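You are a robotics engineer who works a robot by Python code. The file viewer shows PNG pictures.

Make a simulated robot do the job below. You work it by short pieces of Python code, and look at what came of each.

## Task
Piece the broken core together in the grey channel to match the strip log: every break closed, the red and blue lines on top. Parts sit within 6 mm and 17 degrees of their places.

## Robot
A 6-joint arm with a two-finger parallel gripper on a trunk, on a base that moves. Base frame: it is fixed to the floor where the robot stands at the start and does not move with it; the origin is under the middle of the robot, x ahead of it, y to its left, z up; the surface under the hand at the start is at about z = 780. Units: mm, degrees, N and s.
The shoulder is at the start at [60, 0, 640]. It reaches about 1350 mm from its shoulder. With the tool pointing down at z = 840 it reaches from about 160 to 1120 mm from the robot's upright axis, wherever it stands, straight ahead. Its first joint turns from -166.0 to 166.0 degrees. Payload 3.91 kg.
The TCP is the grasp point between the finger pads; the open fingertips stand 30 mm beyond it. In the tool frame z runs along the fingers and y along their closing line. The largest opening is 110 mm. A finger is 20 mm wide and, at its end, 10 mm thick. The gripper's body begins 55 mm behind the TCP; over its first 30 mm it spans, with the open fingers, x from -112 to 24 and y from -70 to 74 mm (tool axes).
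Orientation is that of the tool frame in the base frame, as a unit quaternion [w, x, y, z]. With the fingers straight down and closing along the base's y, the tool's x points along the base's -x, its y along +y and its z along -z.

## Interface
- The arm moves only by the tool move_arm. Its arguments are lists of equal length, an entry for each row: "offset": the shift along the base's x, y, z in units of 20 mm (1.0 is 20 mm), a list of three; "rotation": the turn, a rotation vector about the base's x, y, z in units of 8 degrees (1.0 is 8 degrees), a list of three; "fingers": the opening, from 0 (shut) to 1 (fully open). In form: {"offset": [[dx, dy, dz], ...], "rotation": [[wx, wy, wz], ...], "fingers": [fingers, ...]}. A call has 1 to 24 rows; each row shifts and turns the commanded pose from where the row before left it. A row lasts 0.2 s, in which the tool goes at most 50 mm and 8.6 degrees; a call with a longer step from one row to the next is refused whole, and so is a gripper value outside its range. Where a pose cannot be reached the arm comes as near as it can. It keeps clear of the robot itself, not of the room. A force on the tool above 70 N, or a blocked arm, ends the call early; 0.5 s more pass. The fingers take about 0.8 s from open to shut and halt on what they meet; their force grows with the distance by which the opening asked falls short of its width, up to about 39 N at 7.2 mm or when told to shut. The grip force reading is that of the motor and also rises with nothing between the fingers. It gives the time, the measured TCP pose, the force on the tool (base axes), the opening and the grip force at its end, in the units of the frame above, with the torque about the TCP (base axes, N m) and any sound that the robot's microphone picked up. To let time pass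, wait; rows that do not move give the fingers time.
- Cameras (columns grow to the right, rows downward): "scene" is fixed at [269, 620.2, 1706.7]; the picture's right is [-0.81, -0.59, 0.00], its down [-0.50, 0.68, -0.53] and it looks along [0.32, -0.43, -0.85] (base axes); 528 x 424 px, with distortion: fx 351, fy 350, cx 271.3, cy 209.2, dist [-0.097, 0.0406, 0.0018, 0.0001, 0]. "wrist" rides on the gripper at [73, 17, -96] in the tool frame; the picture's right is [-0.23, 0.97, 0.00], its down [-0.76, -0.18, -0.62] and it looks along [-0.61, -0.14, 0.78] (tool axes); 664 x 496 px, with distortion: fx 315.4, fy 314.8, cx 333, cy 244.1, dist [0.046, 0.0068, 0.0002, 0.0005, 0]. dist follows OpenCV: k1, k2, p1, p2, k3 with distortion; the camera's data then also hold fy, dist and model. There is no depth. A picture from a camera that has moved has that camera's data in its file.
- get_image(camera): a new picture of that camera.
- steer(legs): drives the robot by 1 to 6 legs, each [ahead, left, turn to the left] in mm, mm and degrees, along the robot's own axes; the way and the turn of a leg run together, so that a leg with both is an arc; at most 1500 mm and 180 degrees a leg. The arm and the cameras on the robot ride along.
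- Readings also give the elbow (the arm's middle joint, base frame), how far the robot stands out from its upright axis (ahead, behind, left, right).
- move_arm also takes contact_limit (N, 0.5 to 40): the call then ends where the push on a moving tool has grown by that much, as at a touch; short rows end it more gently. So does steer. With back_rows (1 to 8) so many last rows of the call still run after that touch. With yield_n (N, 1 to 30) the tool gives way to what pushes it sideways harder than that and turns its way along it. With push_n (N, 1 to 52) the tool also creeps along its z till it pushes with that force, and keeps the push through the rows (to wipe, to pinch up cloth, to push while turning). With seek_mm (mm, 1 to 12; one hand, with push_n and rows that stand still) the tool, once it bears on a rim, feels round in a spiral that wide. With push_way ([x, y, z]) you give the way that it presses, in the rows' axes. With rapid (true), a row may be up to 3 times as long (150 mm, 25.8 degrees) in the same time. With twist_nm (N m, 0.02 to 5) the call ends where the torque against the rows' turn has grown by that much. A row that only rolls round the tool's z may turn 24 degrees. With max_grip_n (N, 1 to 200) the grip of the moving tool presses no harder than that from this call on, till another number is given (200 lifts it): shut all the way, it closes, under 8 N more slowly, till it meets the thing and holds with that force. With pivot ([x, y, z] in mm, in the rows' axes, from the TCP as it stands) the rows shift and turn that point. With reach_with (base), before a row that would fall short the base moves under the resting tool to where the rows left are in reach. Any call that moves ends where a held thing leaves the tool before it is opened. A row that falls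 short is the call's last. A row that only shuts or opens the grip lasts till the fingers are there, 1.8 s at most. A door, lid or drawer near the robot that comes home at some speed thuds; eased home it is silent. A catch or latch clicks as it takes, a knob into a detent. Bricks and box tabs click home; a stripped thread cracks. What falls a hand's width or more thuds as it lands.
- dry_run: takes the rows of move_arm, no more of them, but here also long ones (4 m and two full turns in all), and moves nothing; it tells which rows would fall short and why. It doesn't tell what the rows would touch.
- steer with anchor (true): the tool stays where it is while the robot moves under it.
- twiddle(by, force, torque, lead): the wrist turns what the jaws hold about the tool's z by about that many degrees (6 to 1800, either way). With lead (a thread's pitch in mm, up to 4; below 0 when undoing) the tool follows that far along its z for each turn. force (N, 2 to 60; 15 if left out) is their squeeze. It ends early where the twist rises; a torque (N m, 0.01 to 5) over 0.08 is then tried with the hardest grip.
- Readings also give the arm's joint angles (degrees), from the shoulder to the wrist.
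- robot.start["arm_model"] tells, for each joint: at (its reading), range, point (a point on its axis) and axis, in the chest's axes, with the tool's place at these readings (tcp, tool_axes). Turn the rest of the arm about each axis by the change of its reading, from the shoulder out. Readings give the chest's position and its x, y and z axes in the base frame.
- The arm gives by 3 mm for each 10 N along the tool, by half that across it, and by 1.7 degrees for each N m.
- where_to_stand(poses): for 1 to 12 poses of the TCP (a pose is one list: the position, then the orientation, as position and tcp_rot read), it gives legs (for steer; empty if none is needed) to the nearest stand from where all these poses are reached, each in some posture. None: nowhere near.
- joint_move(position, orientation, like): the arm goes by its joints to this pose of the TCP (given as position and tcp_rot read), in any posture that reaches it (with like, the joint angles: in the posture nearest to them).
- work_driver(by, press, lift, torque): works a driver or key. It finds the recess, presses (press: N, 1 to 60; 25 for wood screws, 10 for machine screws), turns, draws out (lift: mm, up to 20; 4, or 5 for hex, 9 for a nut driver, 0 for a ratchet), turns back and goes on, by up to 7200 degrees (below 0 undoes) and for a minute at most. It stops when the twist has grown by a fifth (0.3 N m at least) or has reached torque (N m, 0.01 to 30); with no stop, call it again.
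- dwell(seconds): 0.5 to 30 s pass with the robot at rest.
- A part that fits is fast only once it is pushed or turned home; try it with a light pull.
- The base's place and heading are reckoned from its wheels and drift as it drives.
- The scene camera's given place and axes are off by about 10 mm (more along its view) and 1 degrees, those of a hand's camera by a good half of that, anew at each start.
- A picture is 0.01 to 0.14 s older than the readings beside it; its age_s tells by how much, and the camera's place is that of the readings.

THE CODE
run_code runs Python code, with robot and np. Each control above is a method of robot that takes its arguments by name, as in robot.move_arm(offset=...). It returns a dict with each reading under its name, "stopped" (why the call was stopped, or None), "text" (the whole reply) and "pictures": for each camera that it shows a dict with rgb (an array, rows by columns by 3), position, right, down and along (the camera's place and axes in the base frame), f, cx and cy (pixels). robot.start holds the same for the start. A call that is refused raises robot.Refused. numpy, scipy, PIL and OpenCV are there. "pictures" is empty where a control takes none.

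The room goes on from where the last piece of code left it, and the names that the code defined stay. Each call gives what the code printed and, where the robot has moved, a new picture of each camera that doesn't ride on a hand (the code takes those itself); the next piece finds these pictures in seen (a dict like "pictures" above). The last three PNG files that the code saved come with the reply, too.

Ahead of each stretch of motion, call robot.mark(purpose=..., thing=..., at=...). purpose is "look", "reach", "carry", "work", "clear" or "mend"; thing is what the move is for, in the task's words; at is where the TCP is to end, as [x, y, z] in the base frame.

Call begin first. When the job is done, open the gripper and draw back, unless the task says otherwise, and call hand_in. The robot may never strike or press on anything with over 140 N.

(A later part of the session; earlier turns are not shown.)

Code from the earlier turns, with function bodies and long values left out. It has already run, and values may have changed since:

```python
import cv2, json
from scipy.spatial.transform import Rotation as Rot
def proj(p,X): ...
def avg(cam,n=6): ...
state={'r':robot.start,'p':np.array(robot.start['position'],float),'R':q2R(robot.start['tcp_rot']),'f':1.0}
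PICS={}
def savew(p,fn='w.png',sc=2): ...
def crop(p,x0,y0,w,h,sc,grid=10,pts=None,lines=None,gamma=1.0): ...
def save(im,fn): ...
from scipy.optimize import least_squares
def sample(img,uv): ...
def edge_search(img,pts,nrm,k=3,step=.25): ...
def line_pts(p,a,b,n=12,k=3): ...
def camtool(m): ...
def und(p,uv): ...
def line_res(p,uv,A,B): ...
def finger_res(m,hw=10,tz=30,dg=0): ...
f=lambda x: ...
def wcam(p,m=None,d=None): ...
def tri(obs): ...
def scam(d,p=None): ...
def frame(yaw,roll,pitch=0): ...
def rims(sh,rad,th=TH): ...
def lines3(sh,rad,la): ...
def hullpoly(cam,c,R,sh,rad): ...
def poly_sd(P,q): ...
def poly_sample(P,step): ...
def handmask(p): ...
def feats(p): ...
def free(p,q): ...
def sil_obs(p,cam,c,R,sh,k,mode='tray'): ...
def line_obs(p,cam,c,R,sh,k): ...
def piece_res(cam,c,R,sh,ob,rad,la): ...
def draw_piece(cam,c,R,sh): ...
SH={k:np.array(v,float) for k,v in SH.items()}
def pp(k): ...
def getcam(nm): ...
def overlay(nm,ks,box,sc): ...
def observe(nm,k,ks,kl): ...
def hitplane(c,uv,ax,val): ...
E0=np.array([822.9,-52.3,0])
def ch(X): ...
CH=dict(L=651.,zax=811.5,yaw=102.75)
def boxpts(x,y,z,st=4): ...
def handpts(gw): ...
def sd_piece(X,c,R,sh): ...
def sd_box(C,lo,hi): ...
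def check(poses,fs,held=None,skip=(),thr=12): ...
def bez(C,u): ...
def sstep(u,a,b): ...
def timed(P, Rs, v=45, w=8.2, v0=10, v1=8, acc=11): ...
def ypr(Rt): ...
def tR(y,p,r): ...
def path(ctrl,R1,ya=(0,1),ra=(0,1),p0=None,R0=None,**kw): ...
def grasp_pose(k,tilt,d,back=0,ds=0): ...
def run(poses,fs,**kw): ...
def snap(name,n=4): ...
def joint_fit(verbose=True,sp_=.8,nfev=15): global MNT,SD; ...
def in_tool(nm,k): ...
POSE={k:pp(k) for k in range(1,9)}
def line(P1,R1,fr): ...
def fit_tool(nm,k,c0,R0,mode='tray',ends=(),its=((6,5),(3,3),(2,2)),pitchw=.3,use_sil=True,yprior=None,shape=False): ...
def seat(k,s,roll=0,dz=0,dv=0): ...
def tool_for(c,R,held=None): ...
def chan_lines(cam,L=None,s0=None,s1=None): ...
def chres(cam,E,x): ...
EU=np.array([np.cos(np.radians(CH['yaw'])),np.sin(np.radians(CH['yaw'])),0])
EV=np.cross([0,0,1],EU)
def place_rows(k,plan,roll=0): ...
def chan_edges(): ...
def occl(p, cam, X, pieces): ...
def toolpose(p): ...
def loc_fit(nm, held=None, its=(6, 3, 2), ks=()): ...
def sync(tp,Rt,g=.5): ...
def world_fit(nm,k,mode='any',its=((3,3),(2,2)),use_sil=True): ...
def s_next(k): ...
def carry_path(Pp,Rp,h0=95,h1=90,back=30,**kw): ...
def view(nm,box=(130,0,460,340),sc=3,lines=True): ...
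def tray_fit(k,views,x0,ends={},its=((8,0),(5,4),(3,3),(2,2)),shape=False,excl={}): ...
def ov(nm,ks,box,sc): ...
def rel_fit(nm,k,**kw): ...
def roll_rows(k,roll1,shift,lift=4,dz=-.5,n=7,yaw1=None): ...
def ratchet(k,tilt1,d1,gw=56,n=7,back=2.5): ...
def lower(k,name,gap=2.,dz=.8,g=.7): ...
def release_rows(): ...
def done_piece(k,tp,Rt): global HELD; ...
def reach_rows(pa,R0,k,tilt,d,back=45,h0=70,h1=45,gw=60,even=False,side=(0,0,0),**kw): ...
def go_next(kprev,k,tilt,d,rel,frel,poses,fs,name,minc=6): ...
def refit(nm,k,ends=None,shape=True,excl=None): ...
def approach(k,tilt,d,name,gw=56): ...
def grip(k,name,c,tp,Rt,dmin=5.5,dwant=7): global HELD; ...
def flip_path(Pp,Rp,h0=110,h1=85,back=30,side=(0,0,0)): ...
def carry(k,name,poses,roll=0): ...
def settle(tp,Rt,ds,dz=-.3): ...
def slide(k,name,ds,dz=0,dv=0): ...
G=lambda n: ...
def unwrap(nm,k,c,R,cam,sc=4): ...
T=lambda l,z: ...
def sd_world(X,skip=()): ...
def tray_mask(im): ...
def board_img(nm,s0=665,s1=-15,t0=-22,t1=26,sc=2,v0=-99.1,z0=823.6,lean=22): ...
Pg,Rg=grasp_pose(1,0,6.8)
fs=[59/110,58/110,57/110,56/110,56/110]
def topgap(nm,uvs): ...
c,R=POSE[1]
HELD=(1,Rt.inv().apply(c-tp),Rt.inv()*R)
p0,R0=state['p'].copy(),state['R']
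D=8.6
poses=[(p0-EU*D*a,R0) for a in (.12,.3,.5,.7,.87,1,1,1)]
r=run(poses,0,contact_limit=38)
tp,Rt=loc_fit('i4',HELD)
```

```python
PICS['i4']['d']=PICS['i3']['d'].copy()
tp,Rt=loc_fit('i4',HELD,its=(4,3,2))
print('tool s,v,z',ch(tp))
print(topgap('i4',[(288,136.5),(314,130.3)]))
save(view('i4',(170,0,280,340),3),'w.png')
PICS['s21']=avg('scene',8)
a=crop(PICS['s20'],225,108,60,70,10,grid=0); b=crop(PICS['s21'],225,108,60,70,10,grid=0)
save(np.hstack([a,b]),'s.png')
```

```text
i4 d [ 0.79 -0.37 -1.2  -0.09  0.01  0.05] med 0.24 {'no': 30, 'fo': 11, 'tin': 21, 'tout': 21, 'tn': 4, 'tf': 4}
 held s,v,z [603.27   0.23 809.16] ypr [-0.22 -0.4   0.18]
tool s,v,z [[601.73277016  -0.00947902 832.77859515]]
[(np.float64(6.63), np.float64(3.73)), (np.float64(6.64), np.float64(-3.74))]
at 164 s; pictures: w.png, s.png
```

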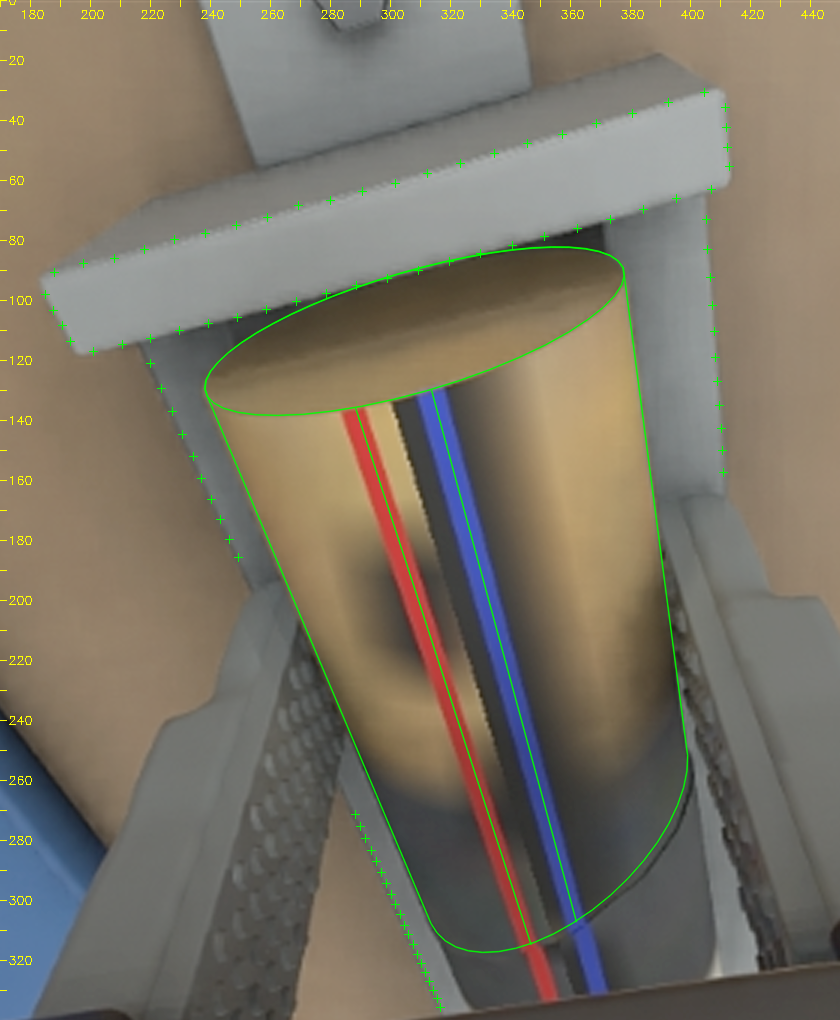

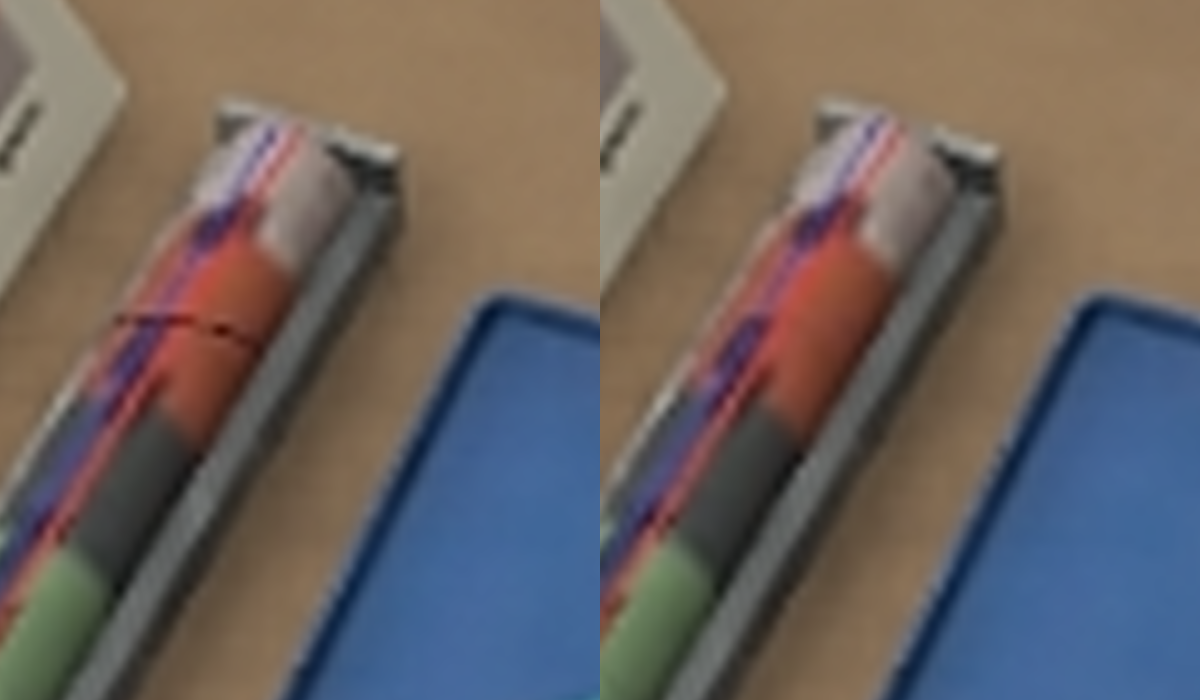

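```python
print(robot.start['position'],robot.start['tcp_rot'],robot.start['joint angles'])
for k in range(1,8):
    c,R=POSE[k]; POSE[k]=(c-EU*5.7,R)
c,R=POSE[8]; POSE[8]=(c-EU*3.9,R)
HELD0=HELD
ss=[ch(POSE[k][0])[0,0]-SH[k][0] for k in range(1,9)]; ss=[643]+ss; print(np.round(ss))
X=np.array([E0+EU*s+[0,0,833.5] for s in ss])
def test(P,R):
    p=dict(PICS['i1']); p['tpe']=P; p['tp']=P; p['tR']=R
    cam=wcam(p); q=proj(cam,X); print(np.round(P),np.round(q).tolist(),free(p,q).astype(int),np.round(np.linalg.norm(X-cam['position'],axis=1)))
Rg=state['R']
for s,v,z in [(600,0,1000),(520,0,1000),(480,60,1050),(450,100,1100)]:
    test(E0+EU*s+EV*v+[0,0,z],Rg)
for dy in (-45,-70,-90):
  for s,v,z in [(400,60,1000),(350,100,1000),(350,100,1080)]:
    print(dy,end=' '); test(E0+EU*s+EV*v+[0,0,z],Rot.from_euler('z',dy,degrees=True)*Rg)
```

```text
[647.2, -262.3, 1084.7] [0.0, 0.0, 1.0, 0.0] [24.2, 4.5, 0.0, 83.7, 0.0, 91.6, -24.3]
[643. 563. 492. 401. 327. 243. 166.  91.   8.]
[ 688.  532. 1000.] [[319.0, 42.0], [343.0, 153.0], [359.0, 222.0], [373.0, 285.0], [381.0, 324.0], [390.0, 360.0], [396.0, 386.0], [400.0, 408.0], [405.0, 428.0]] [1 1 1 1 1 0 0 0 0] [256. 276. 310. 370. 426. 497. 564. 632. 708.]
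[ 706.  454. 1000.] [[277.0, -155.0], [319.0, 41.0], [341.0, 144.0], [361.0, 231.0], [372.0, 281.0], [382.0, 326.0], [389.0, 359.0], [395.0, 385.0], [401.0, 409.0]] [0 1 1 1 1 1 0 0 0] [261. 256. 273. 317. 365. 430. 494. 560. 634.]
[ 657.  402. 1050.] [[379.0, -317.0], [392.0, -66.0], [401.0, 58.0], [409.0, 159.0], [414.0, 218.0], [419.0, 270.0], [422.0, 308.0], [425.0, 337.0], [428.0, 365.0]] [0 0 1 0 0 1 1 0 0] [322. 308. 313. 341. 379. 434. 492. 552. 622.]
[ 624.  364. 1100.] [[442.0, -423.0], [436.0, -142.0], [435.0, -6.0], [436.0, 105.0], [438.0, 168.0], [439.0, 225.0], [440.0, 265.0], [442.0, 298.0], [443.0, 328.0]] [0 0 0 1 0 0 0 0 0] [385. 367. 365. 383. 412. 457. 508. 562. 627.]
-45 [ 675.  324. 1000.] [[-268.0, -595.0], [89.0, -238.0], [249.0, -90.0], [381.0, 23.0], [461.0, 89.0], [537.0, 147.0], [595.0, 191.0], [644.0, 227.0], [693.0, 261.0]] [0 0 0 1 1 1 1 1 0] [327. 284. 260. 257. 277. 321. 373. 430. 499.]
-45 [ 647.  266. 1000.] [[-1685.0, -2749.0], [-175.0, -778.0], [158.0, -350.0], [352.0, -127.0], [454.0, -23.0], [543.0, 61.0], [609.0, 120.0], [664.0, 167.0], [717.0, 211.0]] [0 0 0 0 0 1 1 0 0] [363. 312. 278. 258. 265. 296. 340. 393. 459.]
-45 [ 647.  266. 1080.] [[-291.0, -841.0], [59.0, -413.0], [218.0, -232.0], [347.0, -97.0], [424.0, -21.0], [496.0, 45.0], [552.0, 94.0], [599.0, 134.0], [645.0, 172.0]] [0 0 0 0 0 1 1 1 1] [423. 380. 352. 337. 342. 367. 404. 449. 508.]
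-70 [ 675.  324. 1000.] [[-119.0, -90.0], [62.0, -46.0], [195.0, -18.0], [343.0, 7.0], [456.0, 23.0], [583.0, 37.0], [702.0, 47.0], [825.0, 54.0], [976.0, 59.0]] [0 0 0 1 1 1 0 0 0] [346. 298. 268. 255. 267. 304. 352. 408. 475.]
-70 [ 647.  266. 1000.] [[-429.0, -325.0], [-123.0, -215.0], [69.0, -155.0], [260.0, -108.0], [397.0, -82.0], [545.0, -61.0], [682.0, -48.0], [823.0, -41.0], [999.0, -39.0]] [0 0 0 0 0 0 0 0 0] [382. 328. 288. 260. 258. 281. 321. 371. 435.]
-70 [ 647.  266. 1080.] [[-141.0, -195.0], [23.0, -145.0], [145.0, -113.0], [280.0, -83.0], [380.0, -64.0], [490.0, -48.0], [590.0, -37.0], [688.0, -29.0], [803.0, -23.0]] [0 0 0 0 0 0 0 0 0] [440. 393. 361. 338. 337. 355. 388. 430. 486.]
-90 [ 675.  324. 1000.] [[-17.0, 96.0], [86.0, 72.0], [181.0, 47.0], [311.0, 10.0], [429.0, -27.0], [594.0, -86.0], [796.0, -167.0], [1100.0, -299.0], [1734.0, -588.0]] [0 1 1 1 0 0 0 0 0] [363. 311. 276. 255. 261. 292. 336. 389. 455.]
-90 [ 647.  266. 1000.] [[-160.0, 40.0], [-41.0, 14.0], [66.0, -13.0], [207.0, -54.0], [333.0, -98.0], [504.0, -168.0], [712.0, -268.0], [1031.0, -439.0], [1735.0, -840.0]] [0 0 0 0 0 0 0 0 0] [401. 343. 301. 265. 256. 272. 307. 354. 415.]
-90 [ 647.  266. 1080.] [[-36.0, 32.0], [52.0, 10.0], [132.0, -12.0], [239.0, -44.0], [333.0, -76.0], [454.0, -123.0], [587.0, -179.0], [753.0, -258.0], [1017.0, -395.0]] [0 1 0 0 0 0 0 0 0] [456. 406. 371. 342. 336. 348. 376. 415. 468.]
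at 164 s; pictures: none, as the robot has not moved
```

```python
p0,R0=state['p'].copy(),state['R']
Pend=E0+EU*565+[0,0,1005]
pa=p0+EU*1.2
poses=[(pa,R0),(pa+[0,0,.5],R0),(pa+[0,0,7],R0),(pa+[0,0,22],R0)]; fs=[57/110]*4
rest,_=path([pa+[0,0,90],Pend],R0,p0=pa+[0,0,22],R0=R0,v0=20)
poses+=rest; fs+=[58/110]*len(rest)
HELD=None; state['f']=47/110
check(poses,fs)
robot.mark(purpose='clear',thing='the pieced-together core',at=[float(x) for x in Pend])
r=run(poses,fs)
snap('z1',6); tp,Rt=loc_fit('z1')
savew(PICS['z1'],'w.png')
save(crop(PICS['z1'],290,0,150,350,4,gamma=.7),'w2.png')
PICS['s22']=avg('scene',8)
print(r['text'])
```

```text
clear {('fing', 'chan'): (2.3, 0), ('fing', 'p1'): (1.4, 0)} rows 10
 err [-0.5 -3.4 -1.1] [0.21 0.27 0.08]
t 166.3 pos [695.4, 494.8, 1003.9] F [0.0, 0.6, -0.8] T [0.02, 0.01, -0.01] w 58.3 0.2 stop None j [-37.9, 20.7, 0.0, 70.5, 0.2, 88.7, 114.8]
z1 read-cmd [-0.5 -3.4 -1.1] cam-cmd [-1.  -3.  -0.3]
z1 d [ 0.2   0.05 -0.66  0.   -0.01  0.11] med 0.1 {'no': 50, 'fo': 47}
clock: 166.3
position: [695.4, 494.8, 1003.9]
tcp_rot: [-0.003, 0.622, 0.783, 0.0]
wrist_force: [0.0, 0.6, -0.8]
wrist_torque: [0.02, 0.01, -0.01]
grip_width: 58.3
gripper_force: 0.2
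joint angles: [-37.9, 20.7, 0.0, 70.5, 0.2, 88.7, 114.8]
elbow: [257.8, 154.1, 1175.9]
joints allow a turn about the tool's z of: [50.0, -280.0]
robot x, y, heading: [1.8, -1.2, -0.1]
stands out: [805.0, 305.0, 596.0, 305.0]
chest position: [62.5, 2.2, 638.8]
chest axes: [[1.0, 0.0, -0.0039], [0.0, 1.0, -0.0023], [0.0039, 0.0023, 1.0]]
at 166 s; pictures: scene, w.png, w2.png
```

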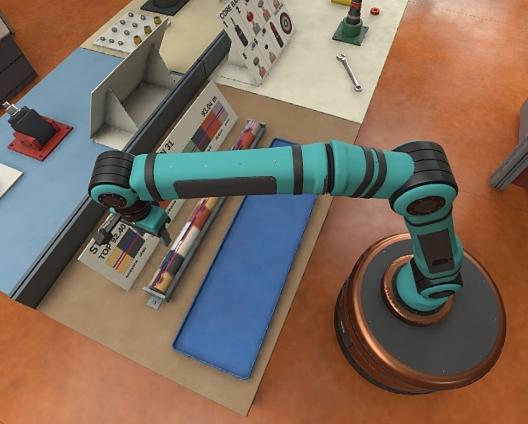

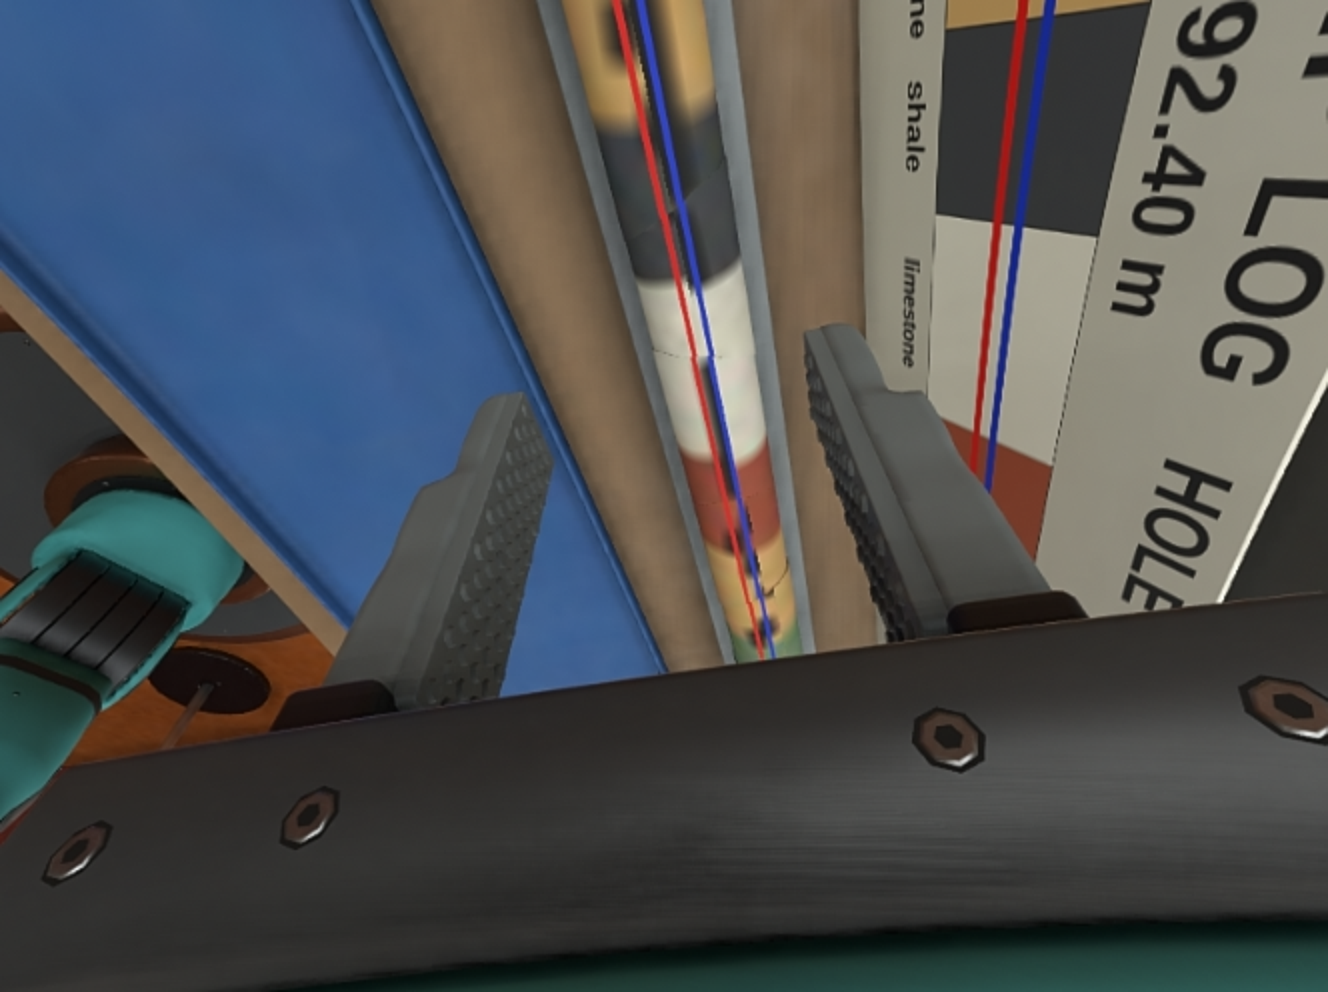

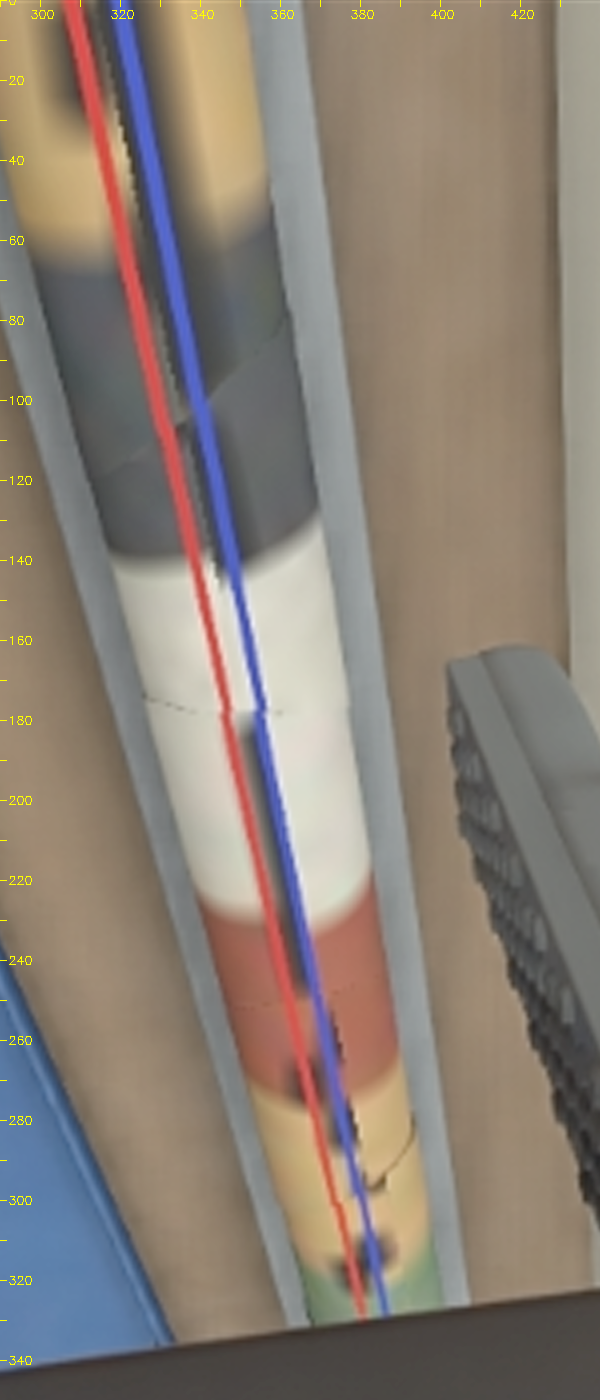

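```python
def chanview(cam,s0,s1,v0,v1,sc,cyl=True):
    S,V=np.meshgrid(np.arange(s1,s0,-1/sc),np.arange(v0,v1,1/sc))
    Z=np.where(np.abs(V)<23.7,810+np.sqrt(np.clip(23.8**2-V**2,0,None)),801.) if cyl else np.full_like(S,833)
    Xw=E0+S[...,None]*EU+V[...,None]*EV; Xw[...,2]=Z
    uv=proj(cam,Xw).astype(np.float32); im=cv2.remap(cam['rgb'],uv[...,0],uv[...,1],cv2.INTER_CUBIC)
    im=(255*(im/255.)**.75).astype(np.uint8)
    for s in range(int(np.ceil(s0/50)*50),int(s1),50):
        c=int((s1-s)*sc); cv2.line(im,(c,0),(c,8),(255,255,0),1); cv2.putText(im,str(s),(c-12,20),0,.4,(255,255,0),1)
    return im
ims=[chanview(getcam(n),-20,670,-45,45,2) for n in ('s21','s22','z1')]
save(np.vstack(ims),'o.png')
save(crop(PICS['z1'],345,235,70,100,10,gamma=.7),'w2.png')
a=crop(PICS['s21'],130,70,170,250,4,grid=0); b=crop(PICS['s22'],130,70,170,250,4,grid=0)
save(np.hstack([a,b]),'s.png')
```

```text
at 166 s; pictures: o.png, w2.png, s.png
```

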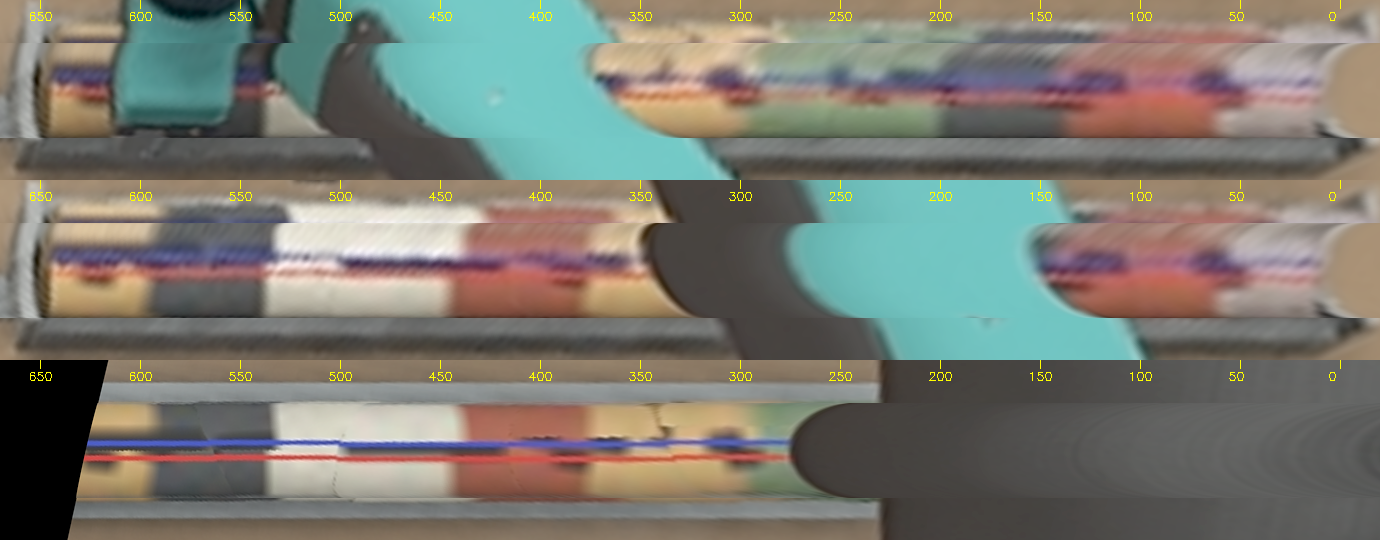

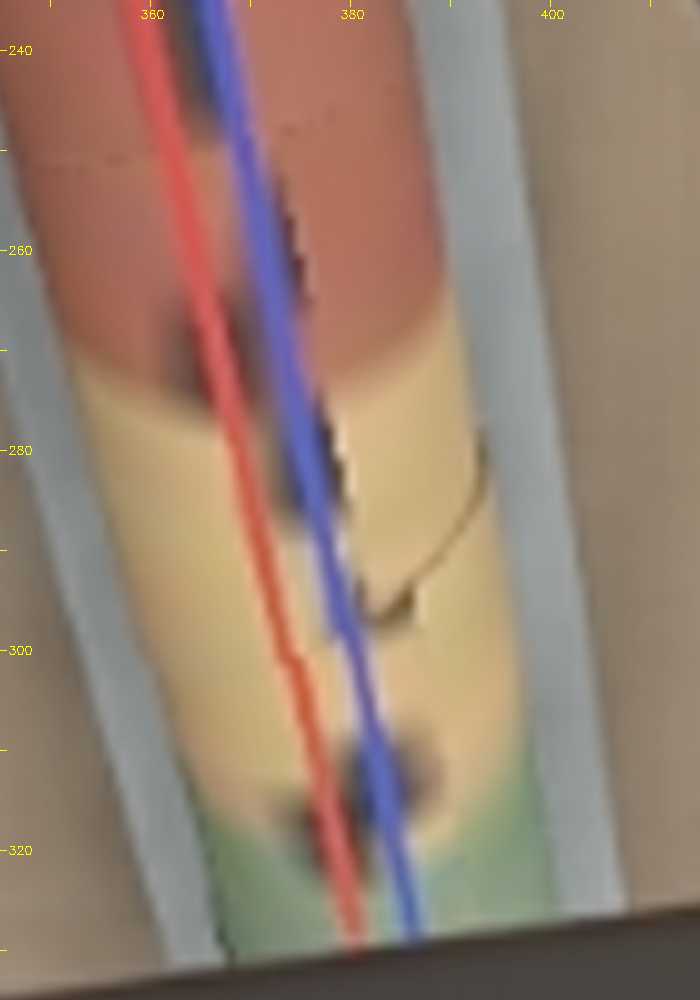

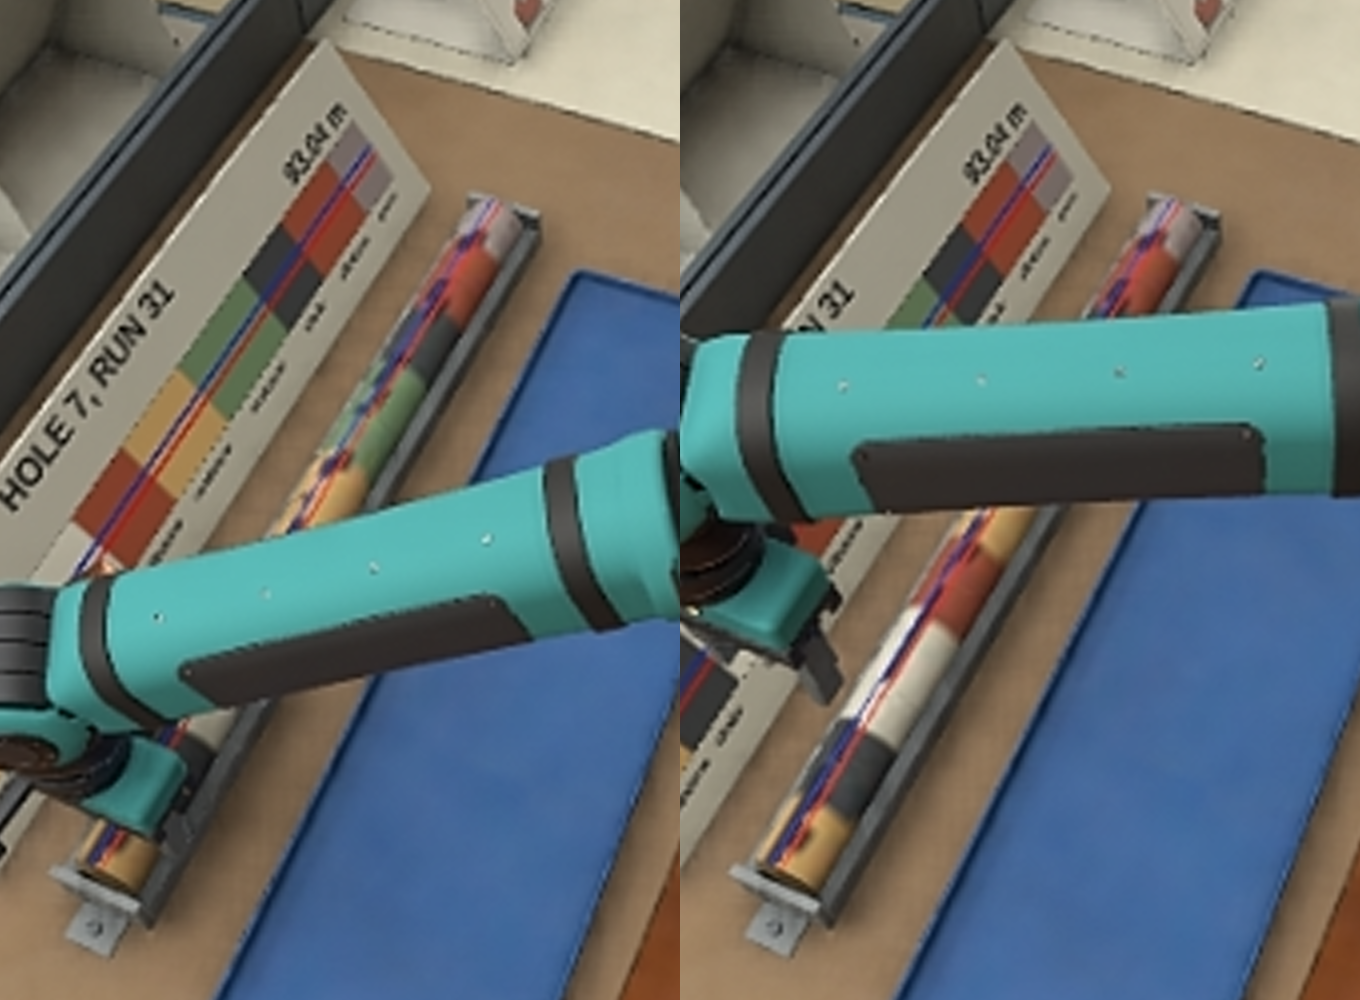

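Request:
hand_in()

```text
Handed in.
```

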